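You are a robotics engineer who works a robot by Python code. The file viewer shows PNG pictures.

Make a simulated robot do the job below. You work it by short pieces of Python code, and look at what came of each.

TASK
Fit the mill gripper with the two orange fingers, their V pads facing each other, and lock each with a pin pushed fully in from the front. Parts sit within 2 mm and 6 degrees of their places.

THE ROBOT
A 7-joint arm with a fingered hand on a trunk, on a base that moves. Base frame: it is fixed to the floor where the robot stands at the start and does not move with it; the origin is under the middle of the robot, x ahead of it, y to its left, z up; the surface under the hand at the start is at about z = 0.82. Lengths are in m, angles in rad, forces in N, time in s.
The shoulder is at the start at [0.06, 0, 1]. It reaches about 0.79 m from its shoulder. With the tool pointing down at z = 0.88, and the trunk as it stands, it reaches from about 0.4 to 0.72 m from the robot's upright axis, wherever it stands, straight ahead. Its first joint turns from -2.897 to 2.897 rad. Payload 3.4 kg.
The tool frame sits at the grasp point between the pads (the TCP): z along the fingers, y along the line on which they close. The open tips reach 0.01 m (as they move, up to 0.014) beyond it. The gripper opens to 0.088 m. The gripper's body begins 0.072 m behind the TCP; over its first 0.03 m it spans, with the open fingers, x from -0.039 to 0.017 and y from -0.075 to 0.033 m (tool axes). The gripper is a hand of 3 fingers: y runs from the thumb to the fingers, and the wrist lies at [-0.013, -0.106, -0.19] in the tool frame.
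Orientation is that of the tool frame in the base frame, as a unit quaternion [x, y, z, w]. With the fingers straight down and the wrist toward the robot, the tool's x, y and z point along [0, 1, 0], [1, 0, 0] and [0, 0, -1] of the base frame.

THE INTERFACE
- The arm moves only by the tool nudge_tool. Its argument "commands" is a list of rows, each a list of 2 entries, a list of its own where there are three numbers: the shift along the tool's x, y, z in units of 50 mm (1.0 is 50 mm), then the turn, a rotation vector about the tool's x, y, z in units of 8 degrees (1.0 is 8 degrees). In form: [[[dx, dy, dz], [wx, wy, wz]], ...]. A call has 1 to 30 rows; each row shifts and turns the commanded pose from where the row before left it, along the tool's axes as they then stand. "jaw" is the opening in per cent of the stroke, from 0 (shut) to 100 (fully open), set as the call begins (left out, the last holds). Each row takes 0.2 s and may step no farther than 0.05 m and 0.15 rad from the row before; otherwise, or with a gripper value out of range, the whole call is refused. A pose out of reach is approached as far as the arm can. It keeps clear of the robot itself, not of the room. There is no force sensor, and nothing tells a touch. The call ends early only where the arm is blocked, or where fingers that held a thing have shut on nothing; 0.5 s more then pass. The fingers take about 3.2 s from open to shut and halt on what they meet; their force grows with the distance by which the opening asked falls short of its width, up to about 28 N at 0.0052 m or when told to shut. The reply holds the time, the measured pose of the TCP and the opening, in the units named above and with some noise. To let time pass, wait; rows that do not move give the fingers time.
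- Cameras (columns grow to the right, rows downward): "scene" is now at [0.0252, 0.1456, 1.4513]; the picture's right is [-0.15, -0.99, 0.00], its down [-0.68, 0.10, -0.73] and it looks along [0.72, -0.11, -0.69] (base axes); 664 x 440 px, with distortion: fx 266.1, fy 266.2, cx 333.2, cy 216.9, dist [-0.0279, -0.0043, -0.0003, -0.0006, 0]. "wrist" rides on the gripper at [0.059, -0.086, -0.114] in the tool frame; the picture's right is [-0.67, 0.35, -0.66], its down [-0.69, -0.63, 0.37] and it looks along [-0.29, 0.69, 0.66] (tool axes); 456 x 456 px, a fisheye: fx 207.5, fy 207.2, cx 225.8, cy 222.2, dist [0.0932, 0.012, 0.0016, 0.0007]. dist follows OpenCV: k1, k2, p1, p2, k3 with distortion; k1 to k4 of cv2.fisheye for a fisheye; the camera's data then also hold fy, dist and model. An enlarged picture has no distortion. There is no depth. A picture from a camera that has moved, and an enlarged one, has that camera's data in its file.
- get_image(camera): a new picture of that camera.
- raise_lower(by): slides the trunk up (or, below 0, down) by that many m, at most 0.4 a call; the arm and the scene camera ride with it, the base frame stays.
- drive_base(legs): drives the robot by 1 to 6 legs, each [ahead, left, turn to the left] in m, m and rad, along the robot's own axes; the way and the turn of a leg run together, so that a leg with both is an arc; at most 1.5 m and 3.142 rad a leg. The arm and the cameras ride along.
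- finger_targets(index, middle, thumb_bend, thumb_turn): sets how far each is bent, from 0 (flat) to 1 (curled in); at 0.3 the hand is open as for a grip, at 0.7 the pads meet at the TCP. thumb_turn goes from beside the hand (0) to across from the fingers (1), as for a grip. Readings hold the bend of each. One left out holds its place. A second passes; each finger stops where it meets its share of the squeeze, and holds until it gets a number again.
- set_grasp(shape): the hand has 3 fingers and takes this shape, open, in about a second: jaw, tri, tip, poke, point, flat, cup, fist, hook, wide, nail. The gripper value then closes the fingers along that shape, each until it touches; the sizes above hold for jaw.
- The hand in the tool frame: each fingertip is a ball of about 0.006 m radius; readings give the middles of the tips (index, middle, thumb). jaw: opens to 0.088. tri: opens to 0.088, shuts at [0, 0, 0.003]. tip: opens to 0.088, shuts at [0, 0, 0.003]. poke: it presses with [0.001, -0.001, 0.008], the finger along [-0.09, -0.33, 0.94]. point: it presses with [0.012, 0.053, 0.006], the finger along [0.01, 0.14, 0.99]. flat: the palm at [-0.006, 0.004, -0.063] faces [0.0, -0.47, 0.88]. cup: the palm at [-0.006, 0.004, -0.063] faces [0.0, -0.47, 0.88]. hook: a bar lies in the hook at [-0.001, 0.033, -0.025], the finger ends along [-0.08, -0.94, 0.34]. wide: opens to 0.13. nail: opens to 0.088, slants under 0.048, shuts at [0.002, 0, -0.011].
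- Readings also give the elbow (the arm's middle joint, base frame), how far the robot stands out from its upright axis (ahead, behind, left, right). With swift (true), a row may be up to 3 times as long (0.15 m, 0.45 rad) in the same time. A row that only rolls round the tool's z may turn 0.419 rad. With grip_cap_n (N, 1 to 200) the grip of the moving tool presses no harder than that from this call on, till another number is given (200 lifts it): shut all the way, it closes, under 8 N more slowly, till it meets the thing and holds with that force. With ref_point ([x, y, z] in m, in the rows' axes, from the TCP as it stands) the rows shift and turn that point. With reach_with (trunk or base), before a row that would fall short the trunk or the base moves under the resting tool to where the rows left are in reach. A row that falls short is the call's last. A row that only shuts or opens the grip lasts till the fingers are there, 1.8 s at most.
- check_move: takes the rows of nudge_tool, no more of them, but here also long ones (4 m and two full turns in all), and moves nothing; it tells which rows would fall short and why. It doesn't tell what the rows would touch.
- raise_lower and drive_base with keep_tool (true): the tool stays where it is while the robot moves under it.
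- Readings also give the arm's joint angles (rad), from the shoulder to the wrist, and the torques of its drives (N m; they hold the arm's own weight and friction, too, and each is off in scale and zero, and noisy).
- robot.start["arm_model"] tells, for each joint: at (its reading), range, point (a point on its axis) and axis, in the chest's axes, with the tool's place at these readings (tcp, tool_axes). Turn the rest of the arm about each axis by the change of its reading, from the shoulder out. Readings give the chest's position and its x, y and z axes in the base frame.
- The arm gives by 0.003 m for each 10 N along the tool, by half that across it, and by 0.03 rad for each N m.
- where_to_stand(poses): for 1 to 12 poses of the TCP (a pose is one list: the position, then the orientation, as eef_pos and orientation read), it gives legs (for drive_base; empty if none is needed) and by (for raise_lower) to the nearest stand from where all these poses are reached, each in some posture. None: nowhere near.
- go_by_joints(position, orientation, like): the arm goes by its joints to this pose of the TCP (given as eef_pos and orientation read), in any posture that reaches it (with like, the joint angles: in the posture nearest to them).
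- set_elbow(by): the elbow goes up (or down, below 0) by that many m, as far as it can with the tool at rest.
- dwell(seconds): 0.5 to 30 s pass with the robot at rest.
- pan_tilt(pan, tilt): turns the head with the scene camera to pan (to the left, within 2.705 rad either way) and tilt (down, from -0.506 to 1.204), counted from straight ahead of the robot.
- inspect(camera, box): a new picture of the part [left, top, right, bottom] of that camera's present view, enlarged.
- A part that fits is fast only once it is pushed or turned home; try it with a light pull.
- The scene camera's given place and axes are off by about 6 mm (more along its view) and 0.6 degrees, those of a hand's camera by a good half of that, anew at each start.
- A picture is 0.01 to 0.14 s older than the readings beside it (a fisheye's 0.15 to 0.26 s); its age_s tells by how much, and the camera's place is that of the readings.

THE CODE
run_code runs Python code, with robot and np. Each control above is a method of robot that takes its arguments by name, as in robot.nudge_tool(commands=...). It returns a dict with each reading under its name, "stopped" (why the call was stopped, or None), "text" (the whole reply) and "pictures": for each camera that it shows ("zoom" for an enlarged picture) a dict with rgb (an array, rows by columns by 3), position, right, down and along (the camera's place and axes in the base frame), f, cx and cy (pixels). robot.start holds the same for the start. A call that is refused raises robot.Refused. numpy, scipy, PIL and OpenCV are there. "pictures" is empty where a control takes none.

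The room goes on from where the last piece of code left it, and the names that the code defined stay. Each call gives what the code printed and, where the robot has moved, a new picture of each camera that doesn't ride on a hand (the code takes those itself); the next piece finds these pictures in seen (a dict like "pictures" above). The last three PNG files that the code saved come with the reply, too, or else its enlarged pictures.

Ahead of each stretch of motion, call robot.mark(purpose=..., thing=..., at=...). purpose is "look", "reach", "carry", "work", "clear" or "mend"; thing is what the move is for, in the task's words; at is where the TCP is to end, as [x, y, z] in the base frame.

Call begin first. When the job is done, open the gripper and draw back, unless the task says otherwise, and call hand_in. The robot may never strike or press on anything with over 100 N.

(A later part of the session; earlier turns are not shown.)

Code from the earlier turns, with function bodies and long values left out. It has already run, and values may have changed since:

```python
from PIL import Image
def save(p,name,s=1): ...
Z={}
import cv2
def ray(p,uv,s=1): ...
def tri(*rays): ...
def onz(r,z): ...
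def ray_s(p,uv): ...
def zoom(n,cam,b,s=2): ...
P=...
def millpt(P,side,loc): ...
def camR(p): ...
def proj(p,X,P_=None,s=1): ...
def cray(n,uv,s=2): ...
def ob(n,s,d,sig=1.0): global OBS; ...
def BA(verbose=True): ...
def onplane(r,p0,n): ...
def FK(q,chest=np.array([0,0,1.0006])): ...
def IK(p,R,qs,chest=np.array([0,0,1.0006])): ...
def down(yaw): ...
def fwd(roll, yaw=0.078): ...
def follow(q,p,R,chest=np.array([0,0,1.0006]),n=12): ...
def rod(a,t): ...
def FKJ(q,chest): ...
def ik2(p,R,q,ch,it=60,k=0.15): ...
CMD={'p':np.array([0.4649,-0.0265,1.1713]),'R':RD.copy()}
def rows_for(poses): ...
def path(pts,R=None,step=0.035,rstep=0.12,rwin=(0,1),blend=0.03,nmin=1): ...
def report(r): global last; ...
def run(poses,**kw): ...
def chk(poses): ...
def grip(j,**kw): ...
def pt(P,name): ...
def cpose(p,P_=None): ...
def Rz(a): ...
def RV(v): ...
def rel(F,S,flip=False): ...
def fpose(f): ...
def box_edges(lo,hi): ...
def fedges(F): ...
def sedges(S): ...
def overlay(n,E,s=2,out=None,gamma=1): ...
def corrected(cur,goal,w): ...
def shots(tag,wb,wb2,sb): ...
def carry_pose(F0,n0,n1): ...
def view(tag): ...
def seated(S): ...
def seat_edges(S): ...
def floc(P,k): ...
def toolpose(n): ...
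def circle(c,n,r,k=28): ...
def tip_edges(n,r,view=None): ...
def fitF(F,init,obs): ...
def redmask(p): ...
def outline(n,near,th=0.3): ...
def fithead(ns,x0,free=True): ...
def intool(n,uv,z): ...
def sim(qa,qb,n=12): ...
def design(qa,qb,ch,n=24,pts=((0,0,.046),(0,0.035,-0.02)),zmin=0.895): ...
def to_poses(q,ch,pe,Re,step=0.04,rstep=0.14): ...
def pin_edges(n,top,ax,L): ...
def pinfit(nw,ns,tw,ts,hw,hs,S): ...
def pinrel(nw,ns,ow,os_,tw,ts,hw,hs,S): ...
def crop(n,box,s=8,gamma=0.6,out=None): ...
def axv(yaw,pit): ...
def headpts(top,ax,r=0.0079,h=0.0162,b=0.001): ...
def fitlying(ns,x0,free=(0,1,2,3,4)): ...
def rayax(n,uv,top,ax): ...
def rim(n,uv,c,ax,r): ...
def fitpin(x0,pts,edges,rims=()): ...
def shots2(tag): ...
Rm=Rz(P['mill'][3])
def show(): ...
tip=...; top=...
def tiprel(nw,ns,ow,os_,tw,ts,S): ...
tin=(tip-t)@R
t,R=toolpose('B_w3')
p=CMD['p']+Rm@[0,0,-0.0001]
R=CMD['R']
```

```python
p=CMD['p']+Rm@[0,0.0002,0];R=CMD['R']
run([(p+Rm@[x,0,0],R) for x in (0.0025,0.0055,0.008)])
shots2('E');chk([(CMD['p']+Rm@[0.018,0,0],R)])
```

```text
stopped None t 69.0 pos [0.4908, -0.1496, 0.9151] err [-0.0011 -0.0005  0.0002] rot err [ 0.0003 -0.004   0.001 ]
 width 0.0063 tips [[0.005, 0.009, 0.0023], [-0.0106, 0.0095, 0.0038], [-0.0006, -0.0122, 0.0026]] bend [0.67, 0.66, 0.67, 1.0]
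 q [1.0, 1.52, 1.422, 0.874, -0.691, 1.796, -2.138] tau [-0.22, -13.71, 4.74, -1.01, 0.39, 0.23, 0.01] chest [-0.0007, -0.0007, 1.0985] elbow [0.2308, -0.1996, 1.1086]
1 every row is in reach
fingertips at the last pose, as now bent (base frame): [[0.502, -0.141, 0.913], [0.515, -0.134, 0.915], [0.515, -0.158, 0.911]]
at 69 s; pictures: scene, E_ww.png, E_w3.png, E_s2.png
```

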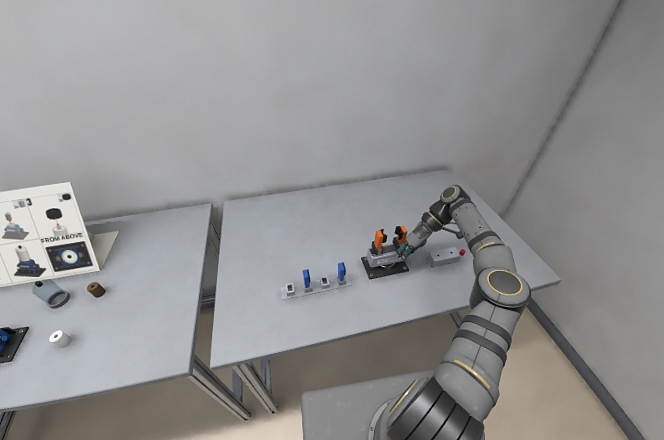

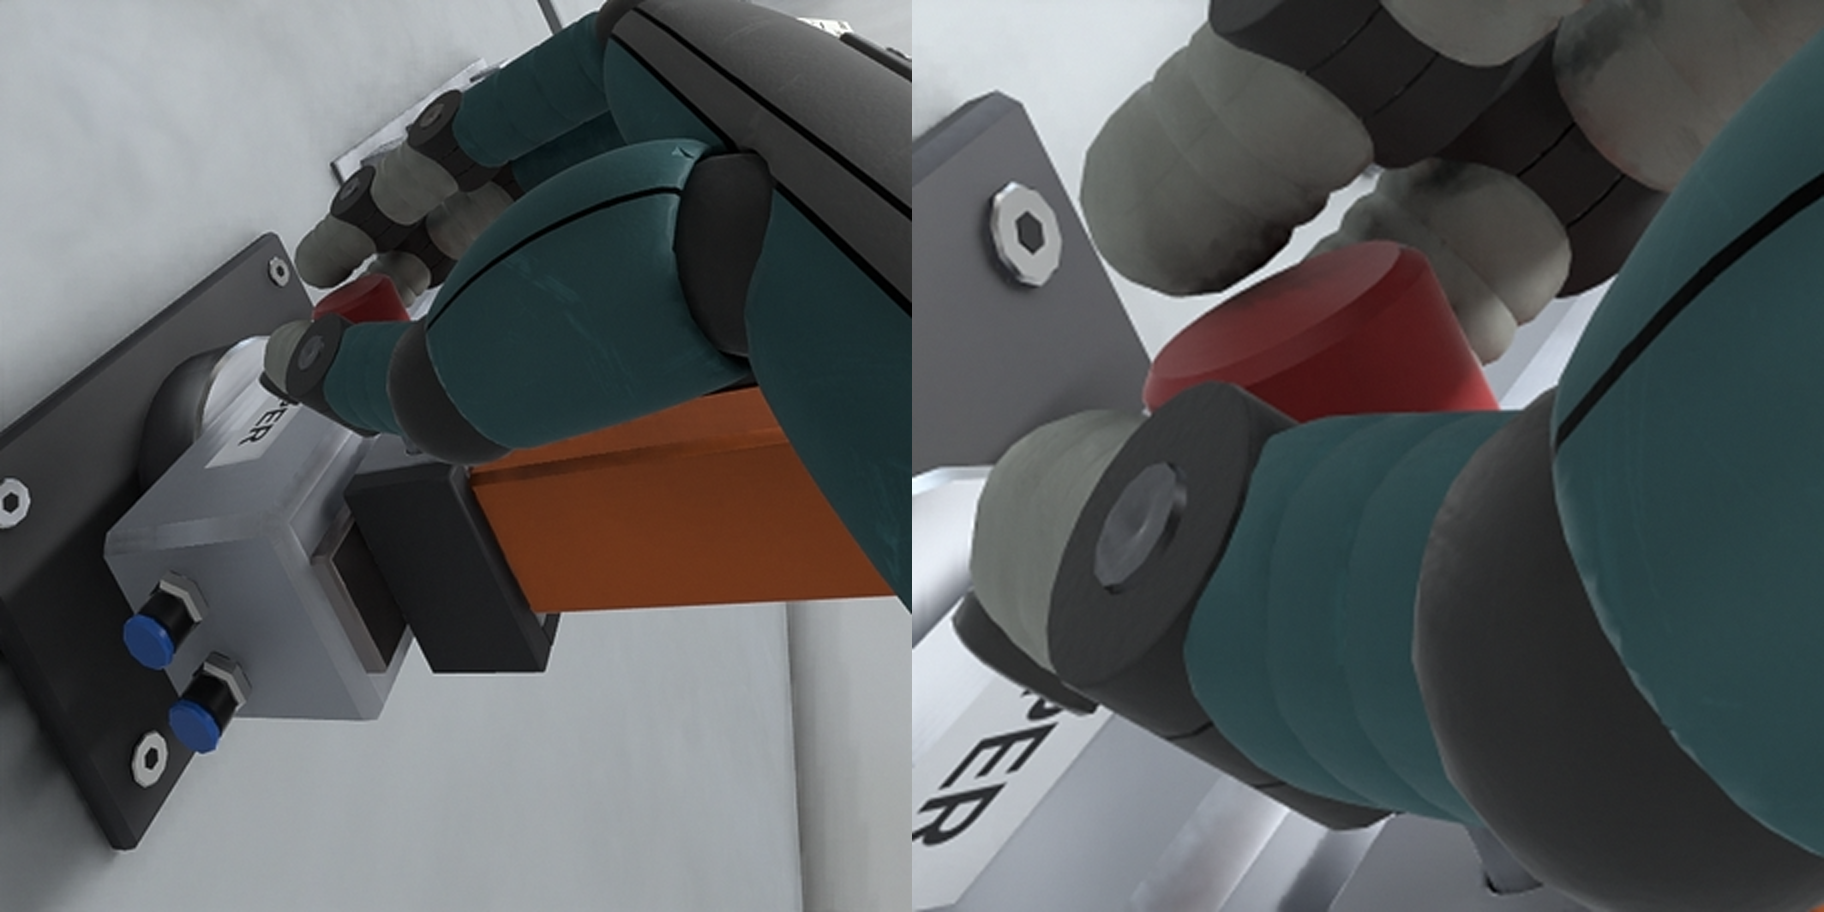

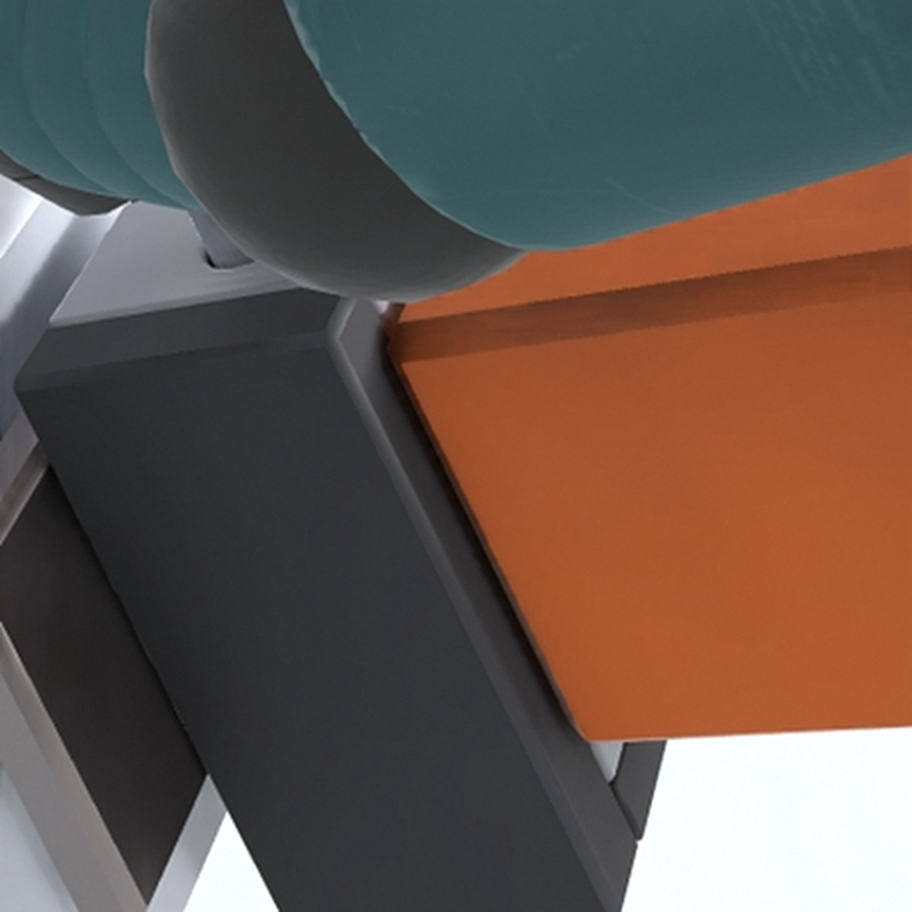

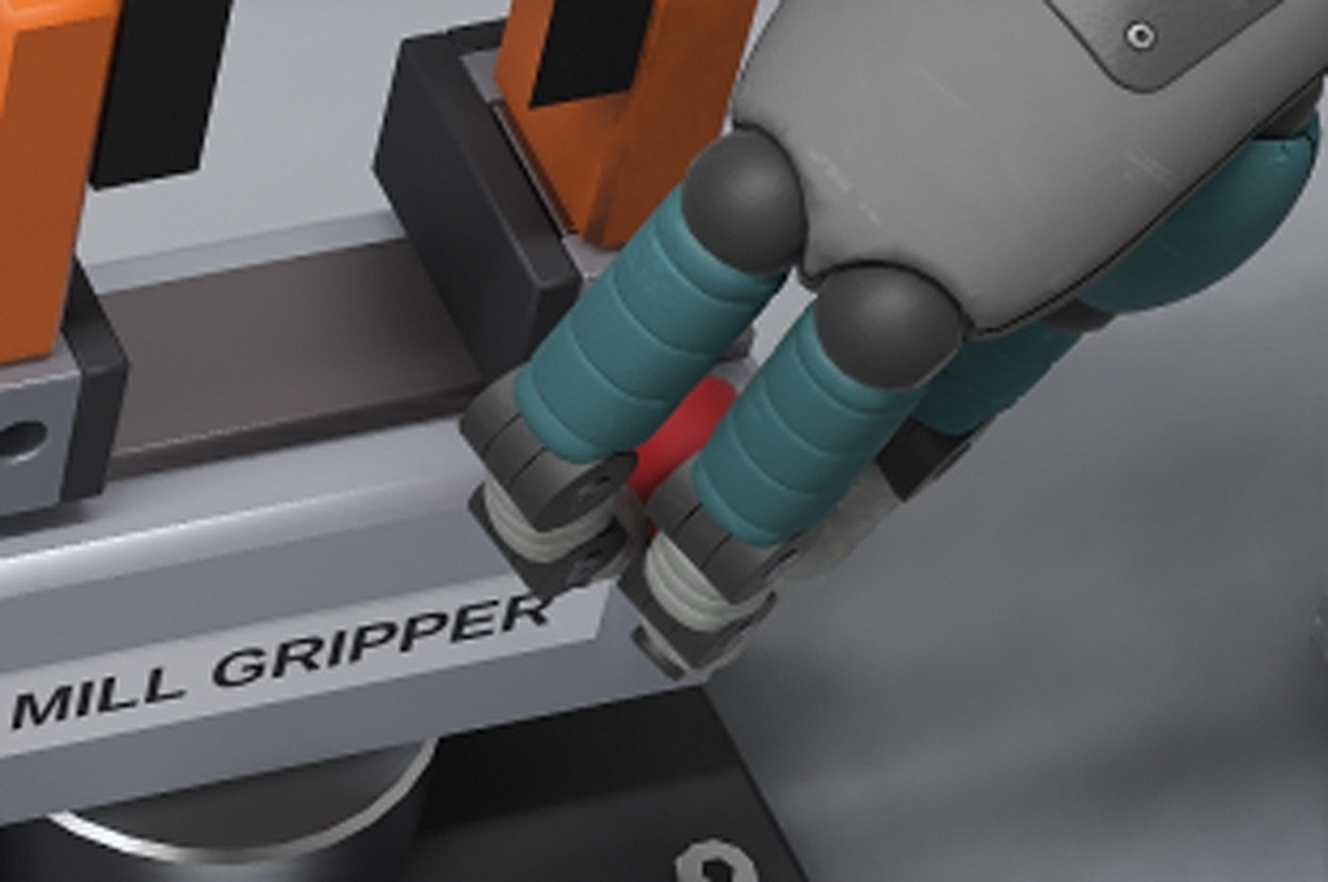

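```python
p=CMD['p']+Rm@[0,0.0001,0.0001];R=CMD['R']
run([(p+Rm@[x,0,0],R) for x in (0.003,0.0065,0.0095,0.012,0.0145)])
shots2('G');zoom('G_w4','wrist',[130,215,300,385],2);view('G')
```

```text
stopped None t 70.4 pos [0.5044, -0.1486, 0.9153] err [-0.0019 -0.0008  0.0003] rot err [ 0.0003 -0.004   0.001 ]
 width 0.0063 tips [[0.005, 0.009, 0.0023], [-0.0106, 0.0095, 0.0038], [-0.0006, -0.0122, 0.0026]] bend [0.67, 0.66, 0.67, 1.0]
 q [0.906, 1.527, 1.415, 0.728, -0.693, 1.838, -2.169] tau [-0.26, -15.2, 4.32, -1.33, 0.48, 0.2, -0.03] chest [-0.0007, -0.0007, 1.0985] elbow [0.2492, -0.1864, 1.1066]
at 70 s; pictures: scene, G_w3.png, G_s2.png, G_w4.png
```

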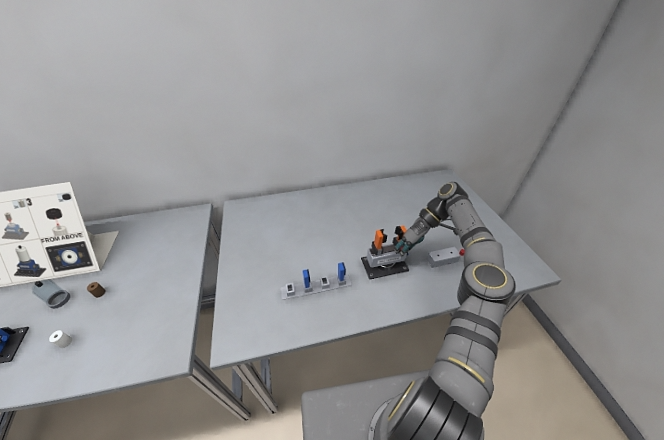

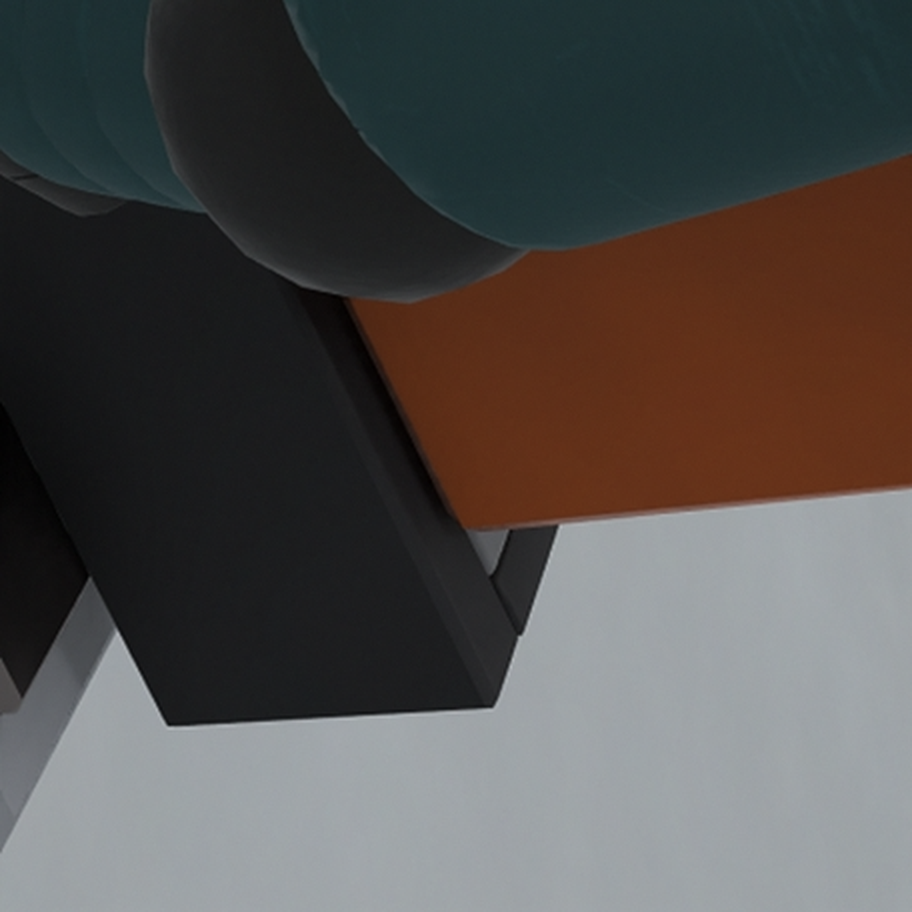

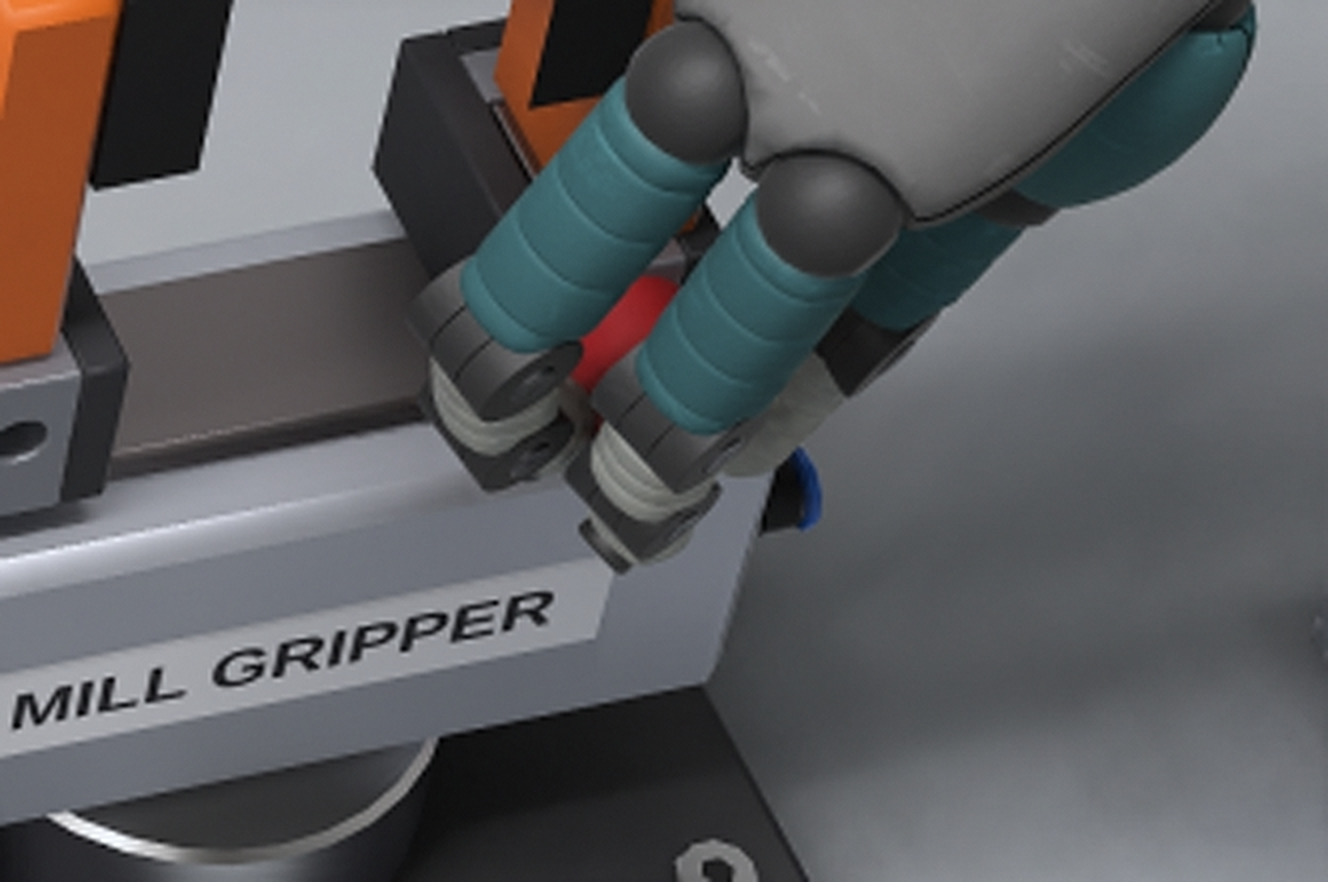

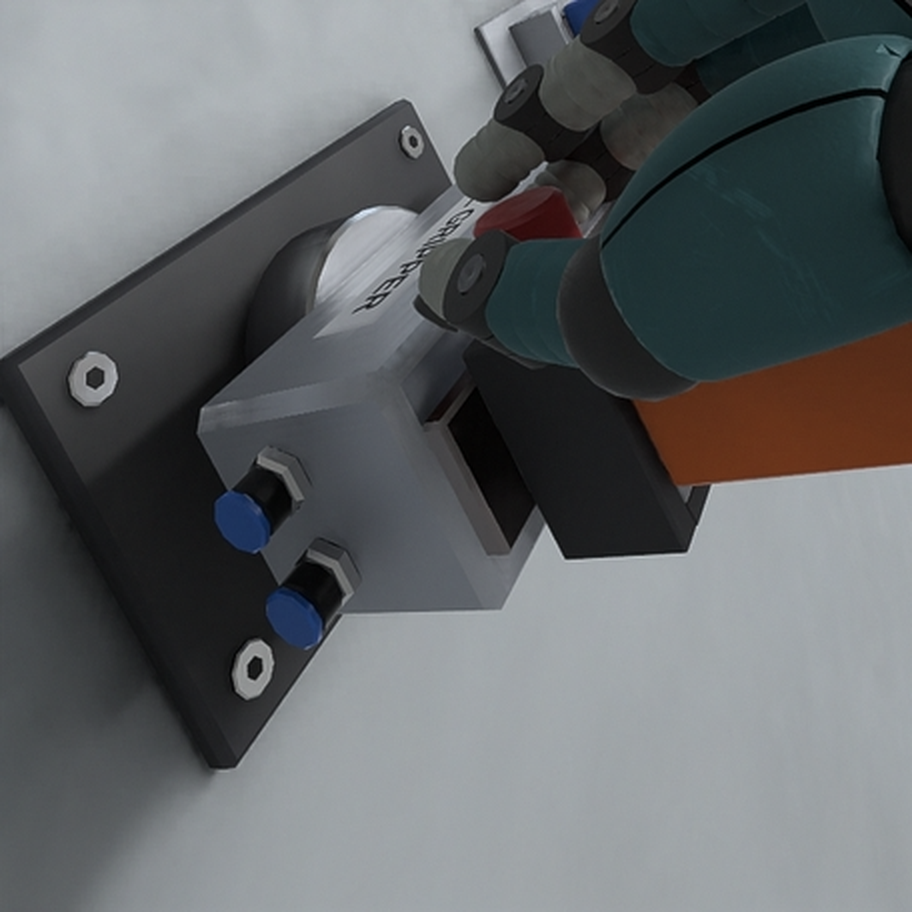

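```python
H=pt(P,'R.h')
overlay('G_s2',circle(H,Rm[:,0],0.008)+circle(H-Rm[:,0]*0.0162,Rm[:,0],0.007))
for g_ in (0,0.001,0.002,0.003): print(g_,rim('G_s2',(655,277),H-Rm[:,0]*g_,Rm[:,0],0.008))
ob('G_w4',2,{'sFR':(95,378),'sBR':(255,668),'sFL':(413,142)});ob('G_w3',2,{'R.br':(491,575)});BA(False)
tA,RA=toolpose('A_w3');topin=(top-tA)@RA;t,R=toolpose('G_w4');print((t+R@topin-H)@Rm*1000,(t-CMD['p'])*1000)
Image.fromarray(np.concatenate([cv2.resize(Z[k]['rgb'],None,fx=2,fy=2,interpolation=cv2.INTER_CUBIC) for k in('E_w2','G_w2')],1)).save('cmp.png')
```

```text
0 0.00010129362894490021
0.001 0.0006810653361766902
0.002 0.0014146553634484234
0.003 0.0021672586661599775
rms 0.71059903330984 [('j_w2', 'R.ibr', array([2.8, 1.8])), ('c_w2', 'L.ibl', array([ 1.6, -2.8])), ('c_w', 'F1c.rb', array([-2.7,  1.3])), ('j_w2', 'R.br', array([-2.1, -1.6]))]
[-17.1869   0.3224   0.7765] [-1.3735 -0.688  -0.4418]
at 70 s; pictures: G_s2_o.png, cmp.png
```

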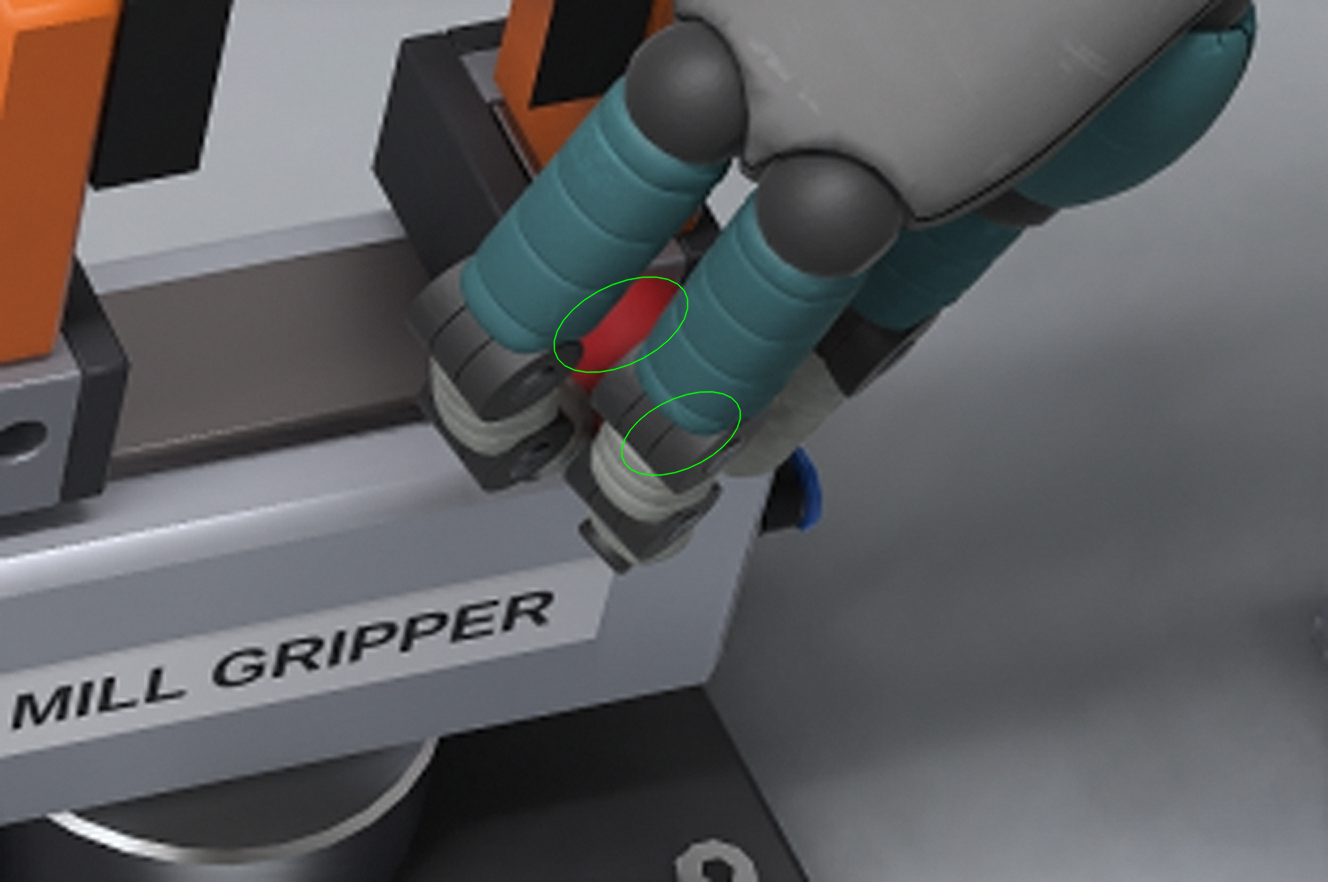

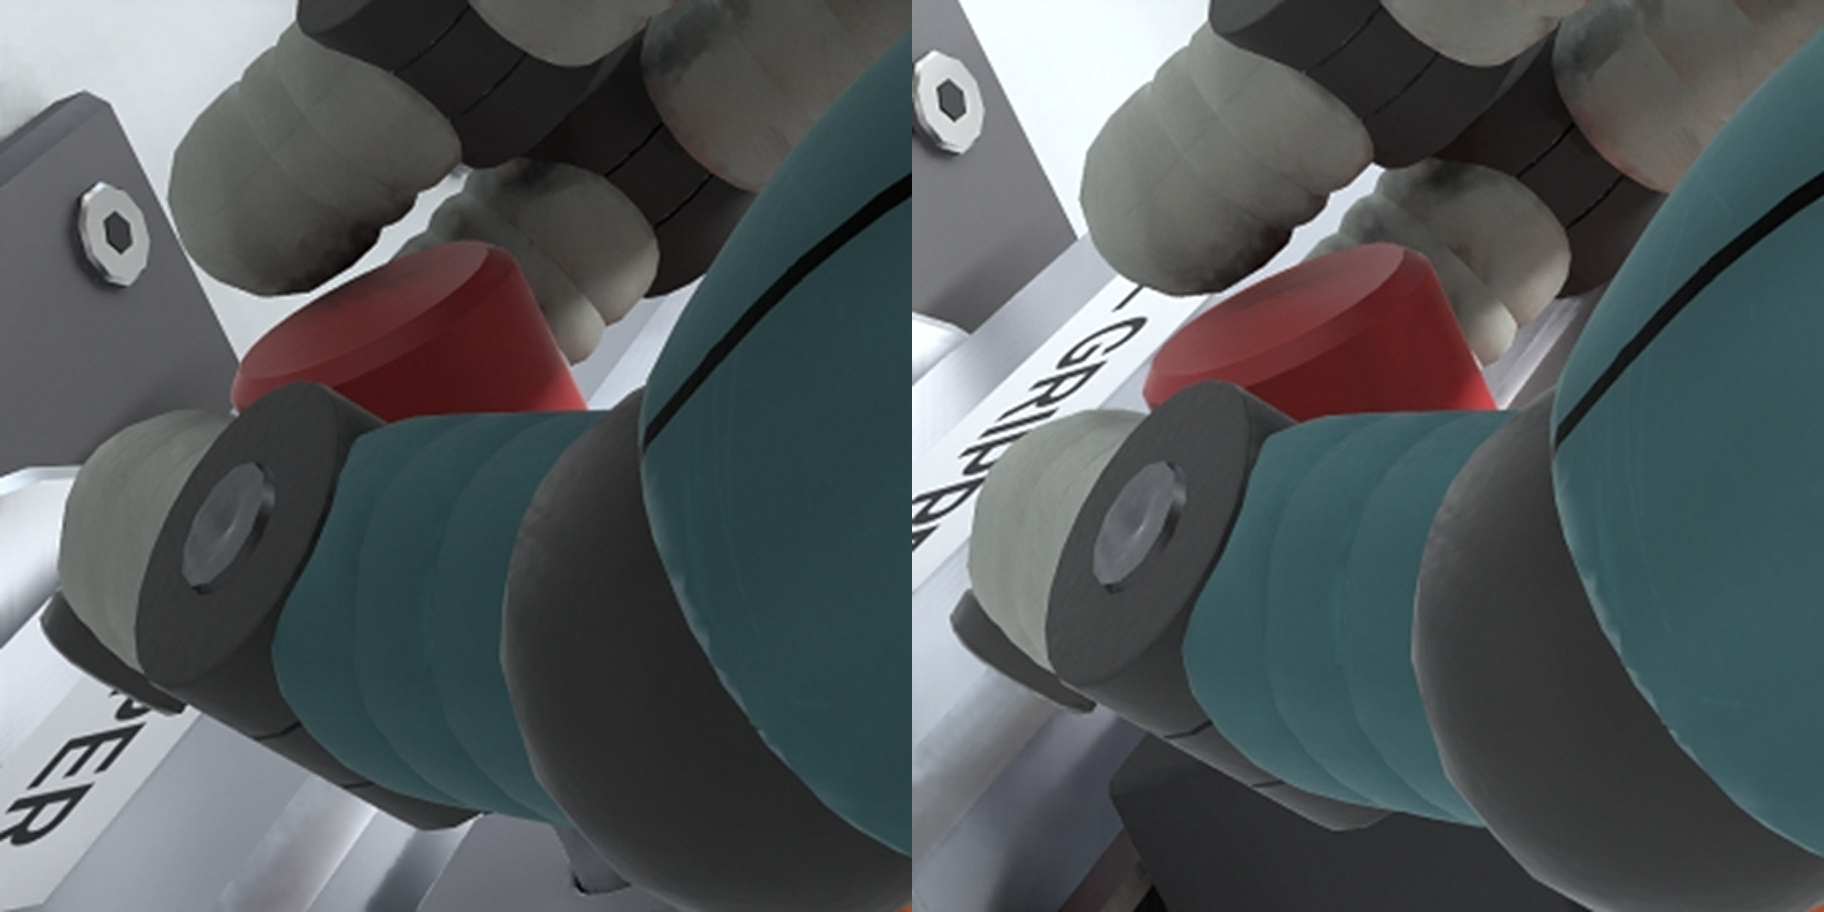

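```python
p=CMD['p'];R=CMD['R']
run([(p+Rm@[x,0,0],R) for x in (0.0017,0.0034)])
shots2('I');zoom('I_w4','wrist',[130,215,300,385],2);view('I')
overlay('I_s2',circle(H,Rm[:,0],0.008))
Image.fromarray(np.concatenate([cv2.resize(Z[k]['rgb'],None,fx=2,fy=2,interpolation=cv2.INTER_CUBIC) for k in('G_w2','I_w2')],1)).save('cmp.png')
```

```text
stopped None t 71.1 pos [0.5088, -0.1489, 0.9153] err [-0.0009 -0.0014  0.0003] rot err [ 0.0003 -0.004   0.001 ]
 width 0.0062 tips [[0.0046, 0.01, 0.0042], [-0.0106, 0.0095, 0.0038], [-0.0006, -0.0122, 0.0026]] bend [0.66, 0.66, 0.67, 1.0]
 q [0.883, 1.531, 1.414, 0.693, -0.693, 1.847, -2.178] tau [-0.76, -14.78, 4.35, -1.18, 0.58, -0.29, -0.1] chest [-0.0011, -0.0007, 1.0985] elbow [0.2535, -0.1799, 1.1034]
at 71 s; pictures: scene, I_w4.png, I_s2_o.png, cmp.png
```

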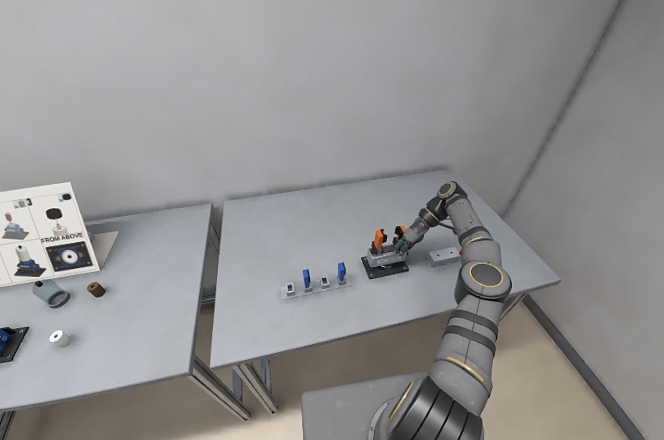

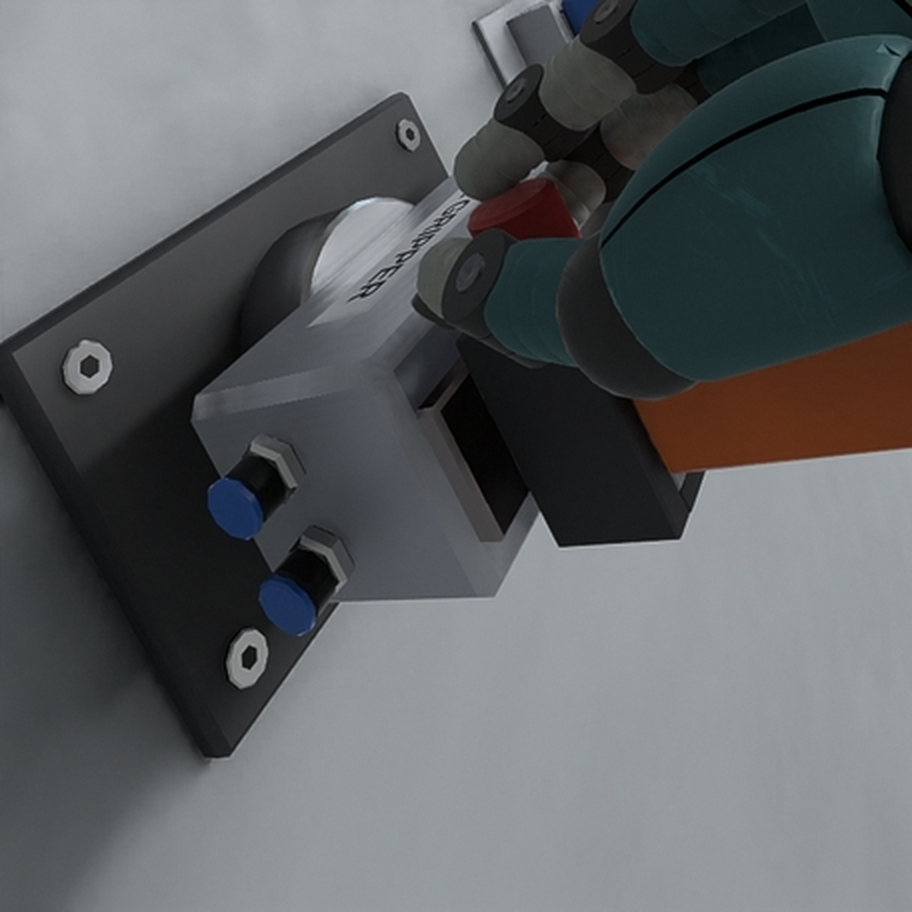

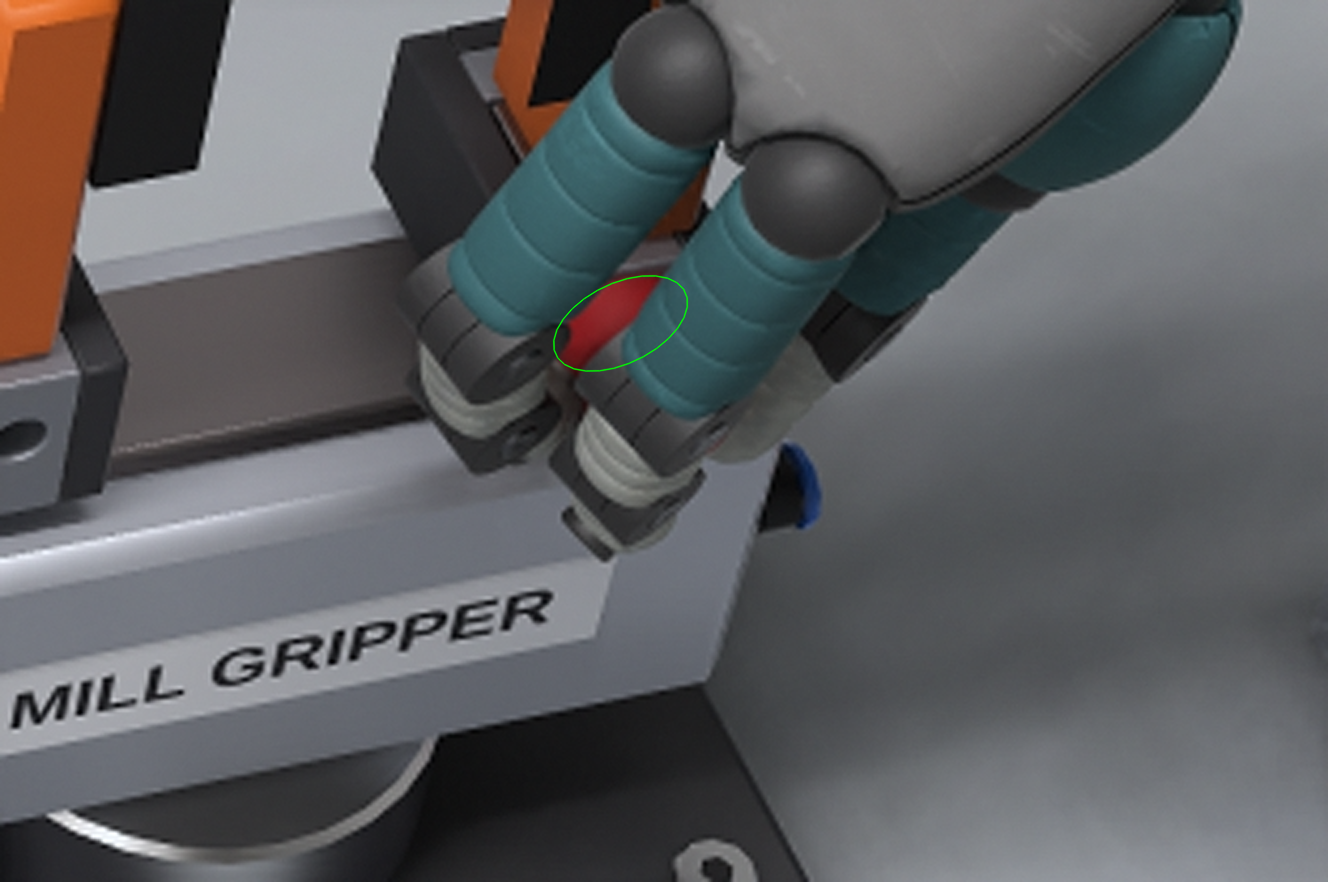

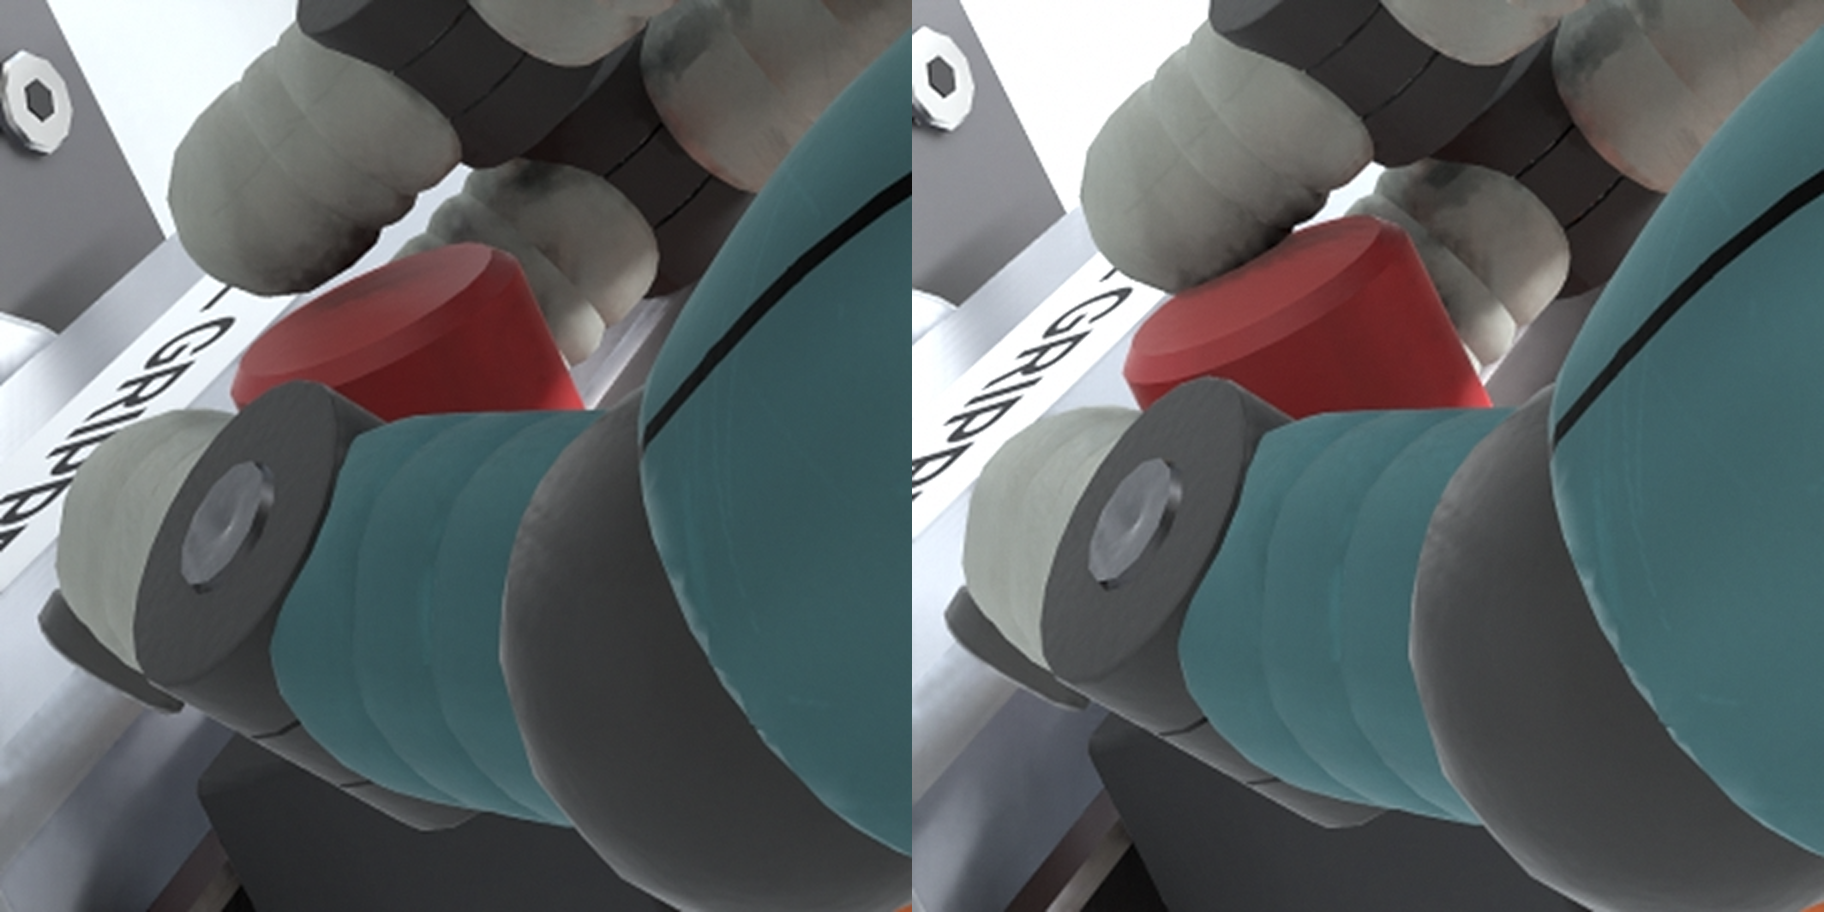

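```python
h2=fitlying(['g_pins','wpins','a_pins','n_w2','a_spin2','s_s'],np.r_[P['p2'],1.8,-1.47,0.008,0.0162]);a2=axv(*h2[3:5]);print(a2)
w=np.cross([0,0,-1],a2);Rp=RV(w)@down(np.radians(10));g=h2[:3]-Rp@[-0.002,0.002,-0.0055];print(g)
p=CMD['p'];b=p+Rm@[-0.036,0,0]
ps=path([b,[0.48,-0.27,0.925],g-a2*0.04],Rp,rwin=(0.16,0.97),blend=0.018,step=0.03,rstep=0.145)
if chk(ps+[(g,Rp)]):
    robot.mark(purpose='clear',thing='first pin',at=b.tolist())
    grip(20)
    robot.mark(purpose='reach',thing='second pin beside the block',at=g.tolist())
    run(ps,jaw=30)
    zoom('J_w','wrist',[140,205,280,345],2);zoom('J_s','scene',[428,222,484,268],2);zoom('J_s2','scene',[370,224,416,262],2);view('J')
```

```text
['g_pins', 'wpins', 'a_pins', 'n_w2', 'a_spin2', 's_s'] [ 0.5127 -0.3672  0.8714  0.4565 -1.5353  0.008   0.0162] 0.5089634056442266
[ 0.0319  0.0157 -0.9994]
[ 0.5106 -0.3655  0.8659]
19 every row is in reach
fingertips at the last pose, as now bent (base frame): [[0.52, -0.359, 0.862], [0.522, -0.374, 0.862], [0.499, -0.368, 0.863]]
stopped None t 72.2 pos [0.5103, -0.1477, 0.9163] err [ 0.0006 -0.0002  0.0013] rot err [ 0.0003 -0.004   0.001 ]
 width 0.0154 tips [[0.0053, 0.0146, 0.0038], [-0.0097, 0.0164, 0.0047], [-0.0004, -0.017, 0.0027]] bend [0.61, 0.61, 0.62, 1.0]
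 q [0.88, 1.531, 1.414, 0.689, -0.693, 1.847, -2.178] tau [0.21, -14.44, 4.01, -0.78, 0.38, 0.2, 0.02] chest [-0.0007, -0.0007, 1.0985] elbow [0.253, -0.1813, 1.1017]
stopped None t 76.3 pos [0.5093, -0.3661, 0.9069] err [ 0.     -0.      0.0011] rot err [ 0.0073 -0.003  -0.0016]
 width 0.0288 tips [[0.0052, 0.0194, 0.0035], [-0.0091, 0.0202, 0.0027], [-0.0003, -0.0199, 0.0019]] bend [0.58, 0.58, 0.57, 1.0]
 q [1.405, 1.342, 1.187, 1.08, -0.672, 0.833, -0.826] tau [-0.04, -13.25, 5.15, -2.41, 0.25, -0.24, -0.02] chest [-0.001, -0.001, 1.0984] elbow [0.1331, -0.2485, 1.1463]
at 76 s; pictures: scene, J_w.png, J_s.png, J_s2.png
```

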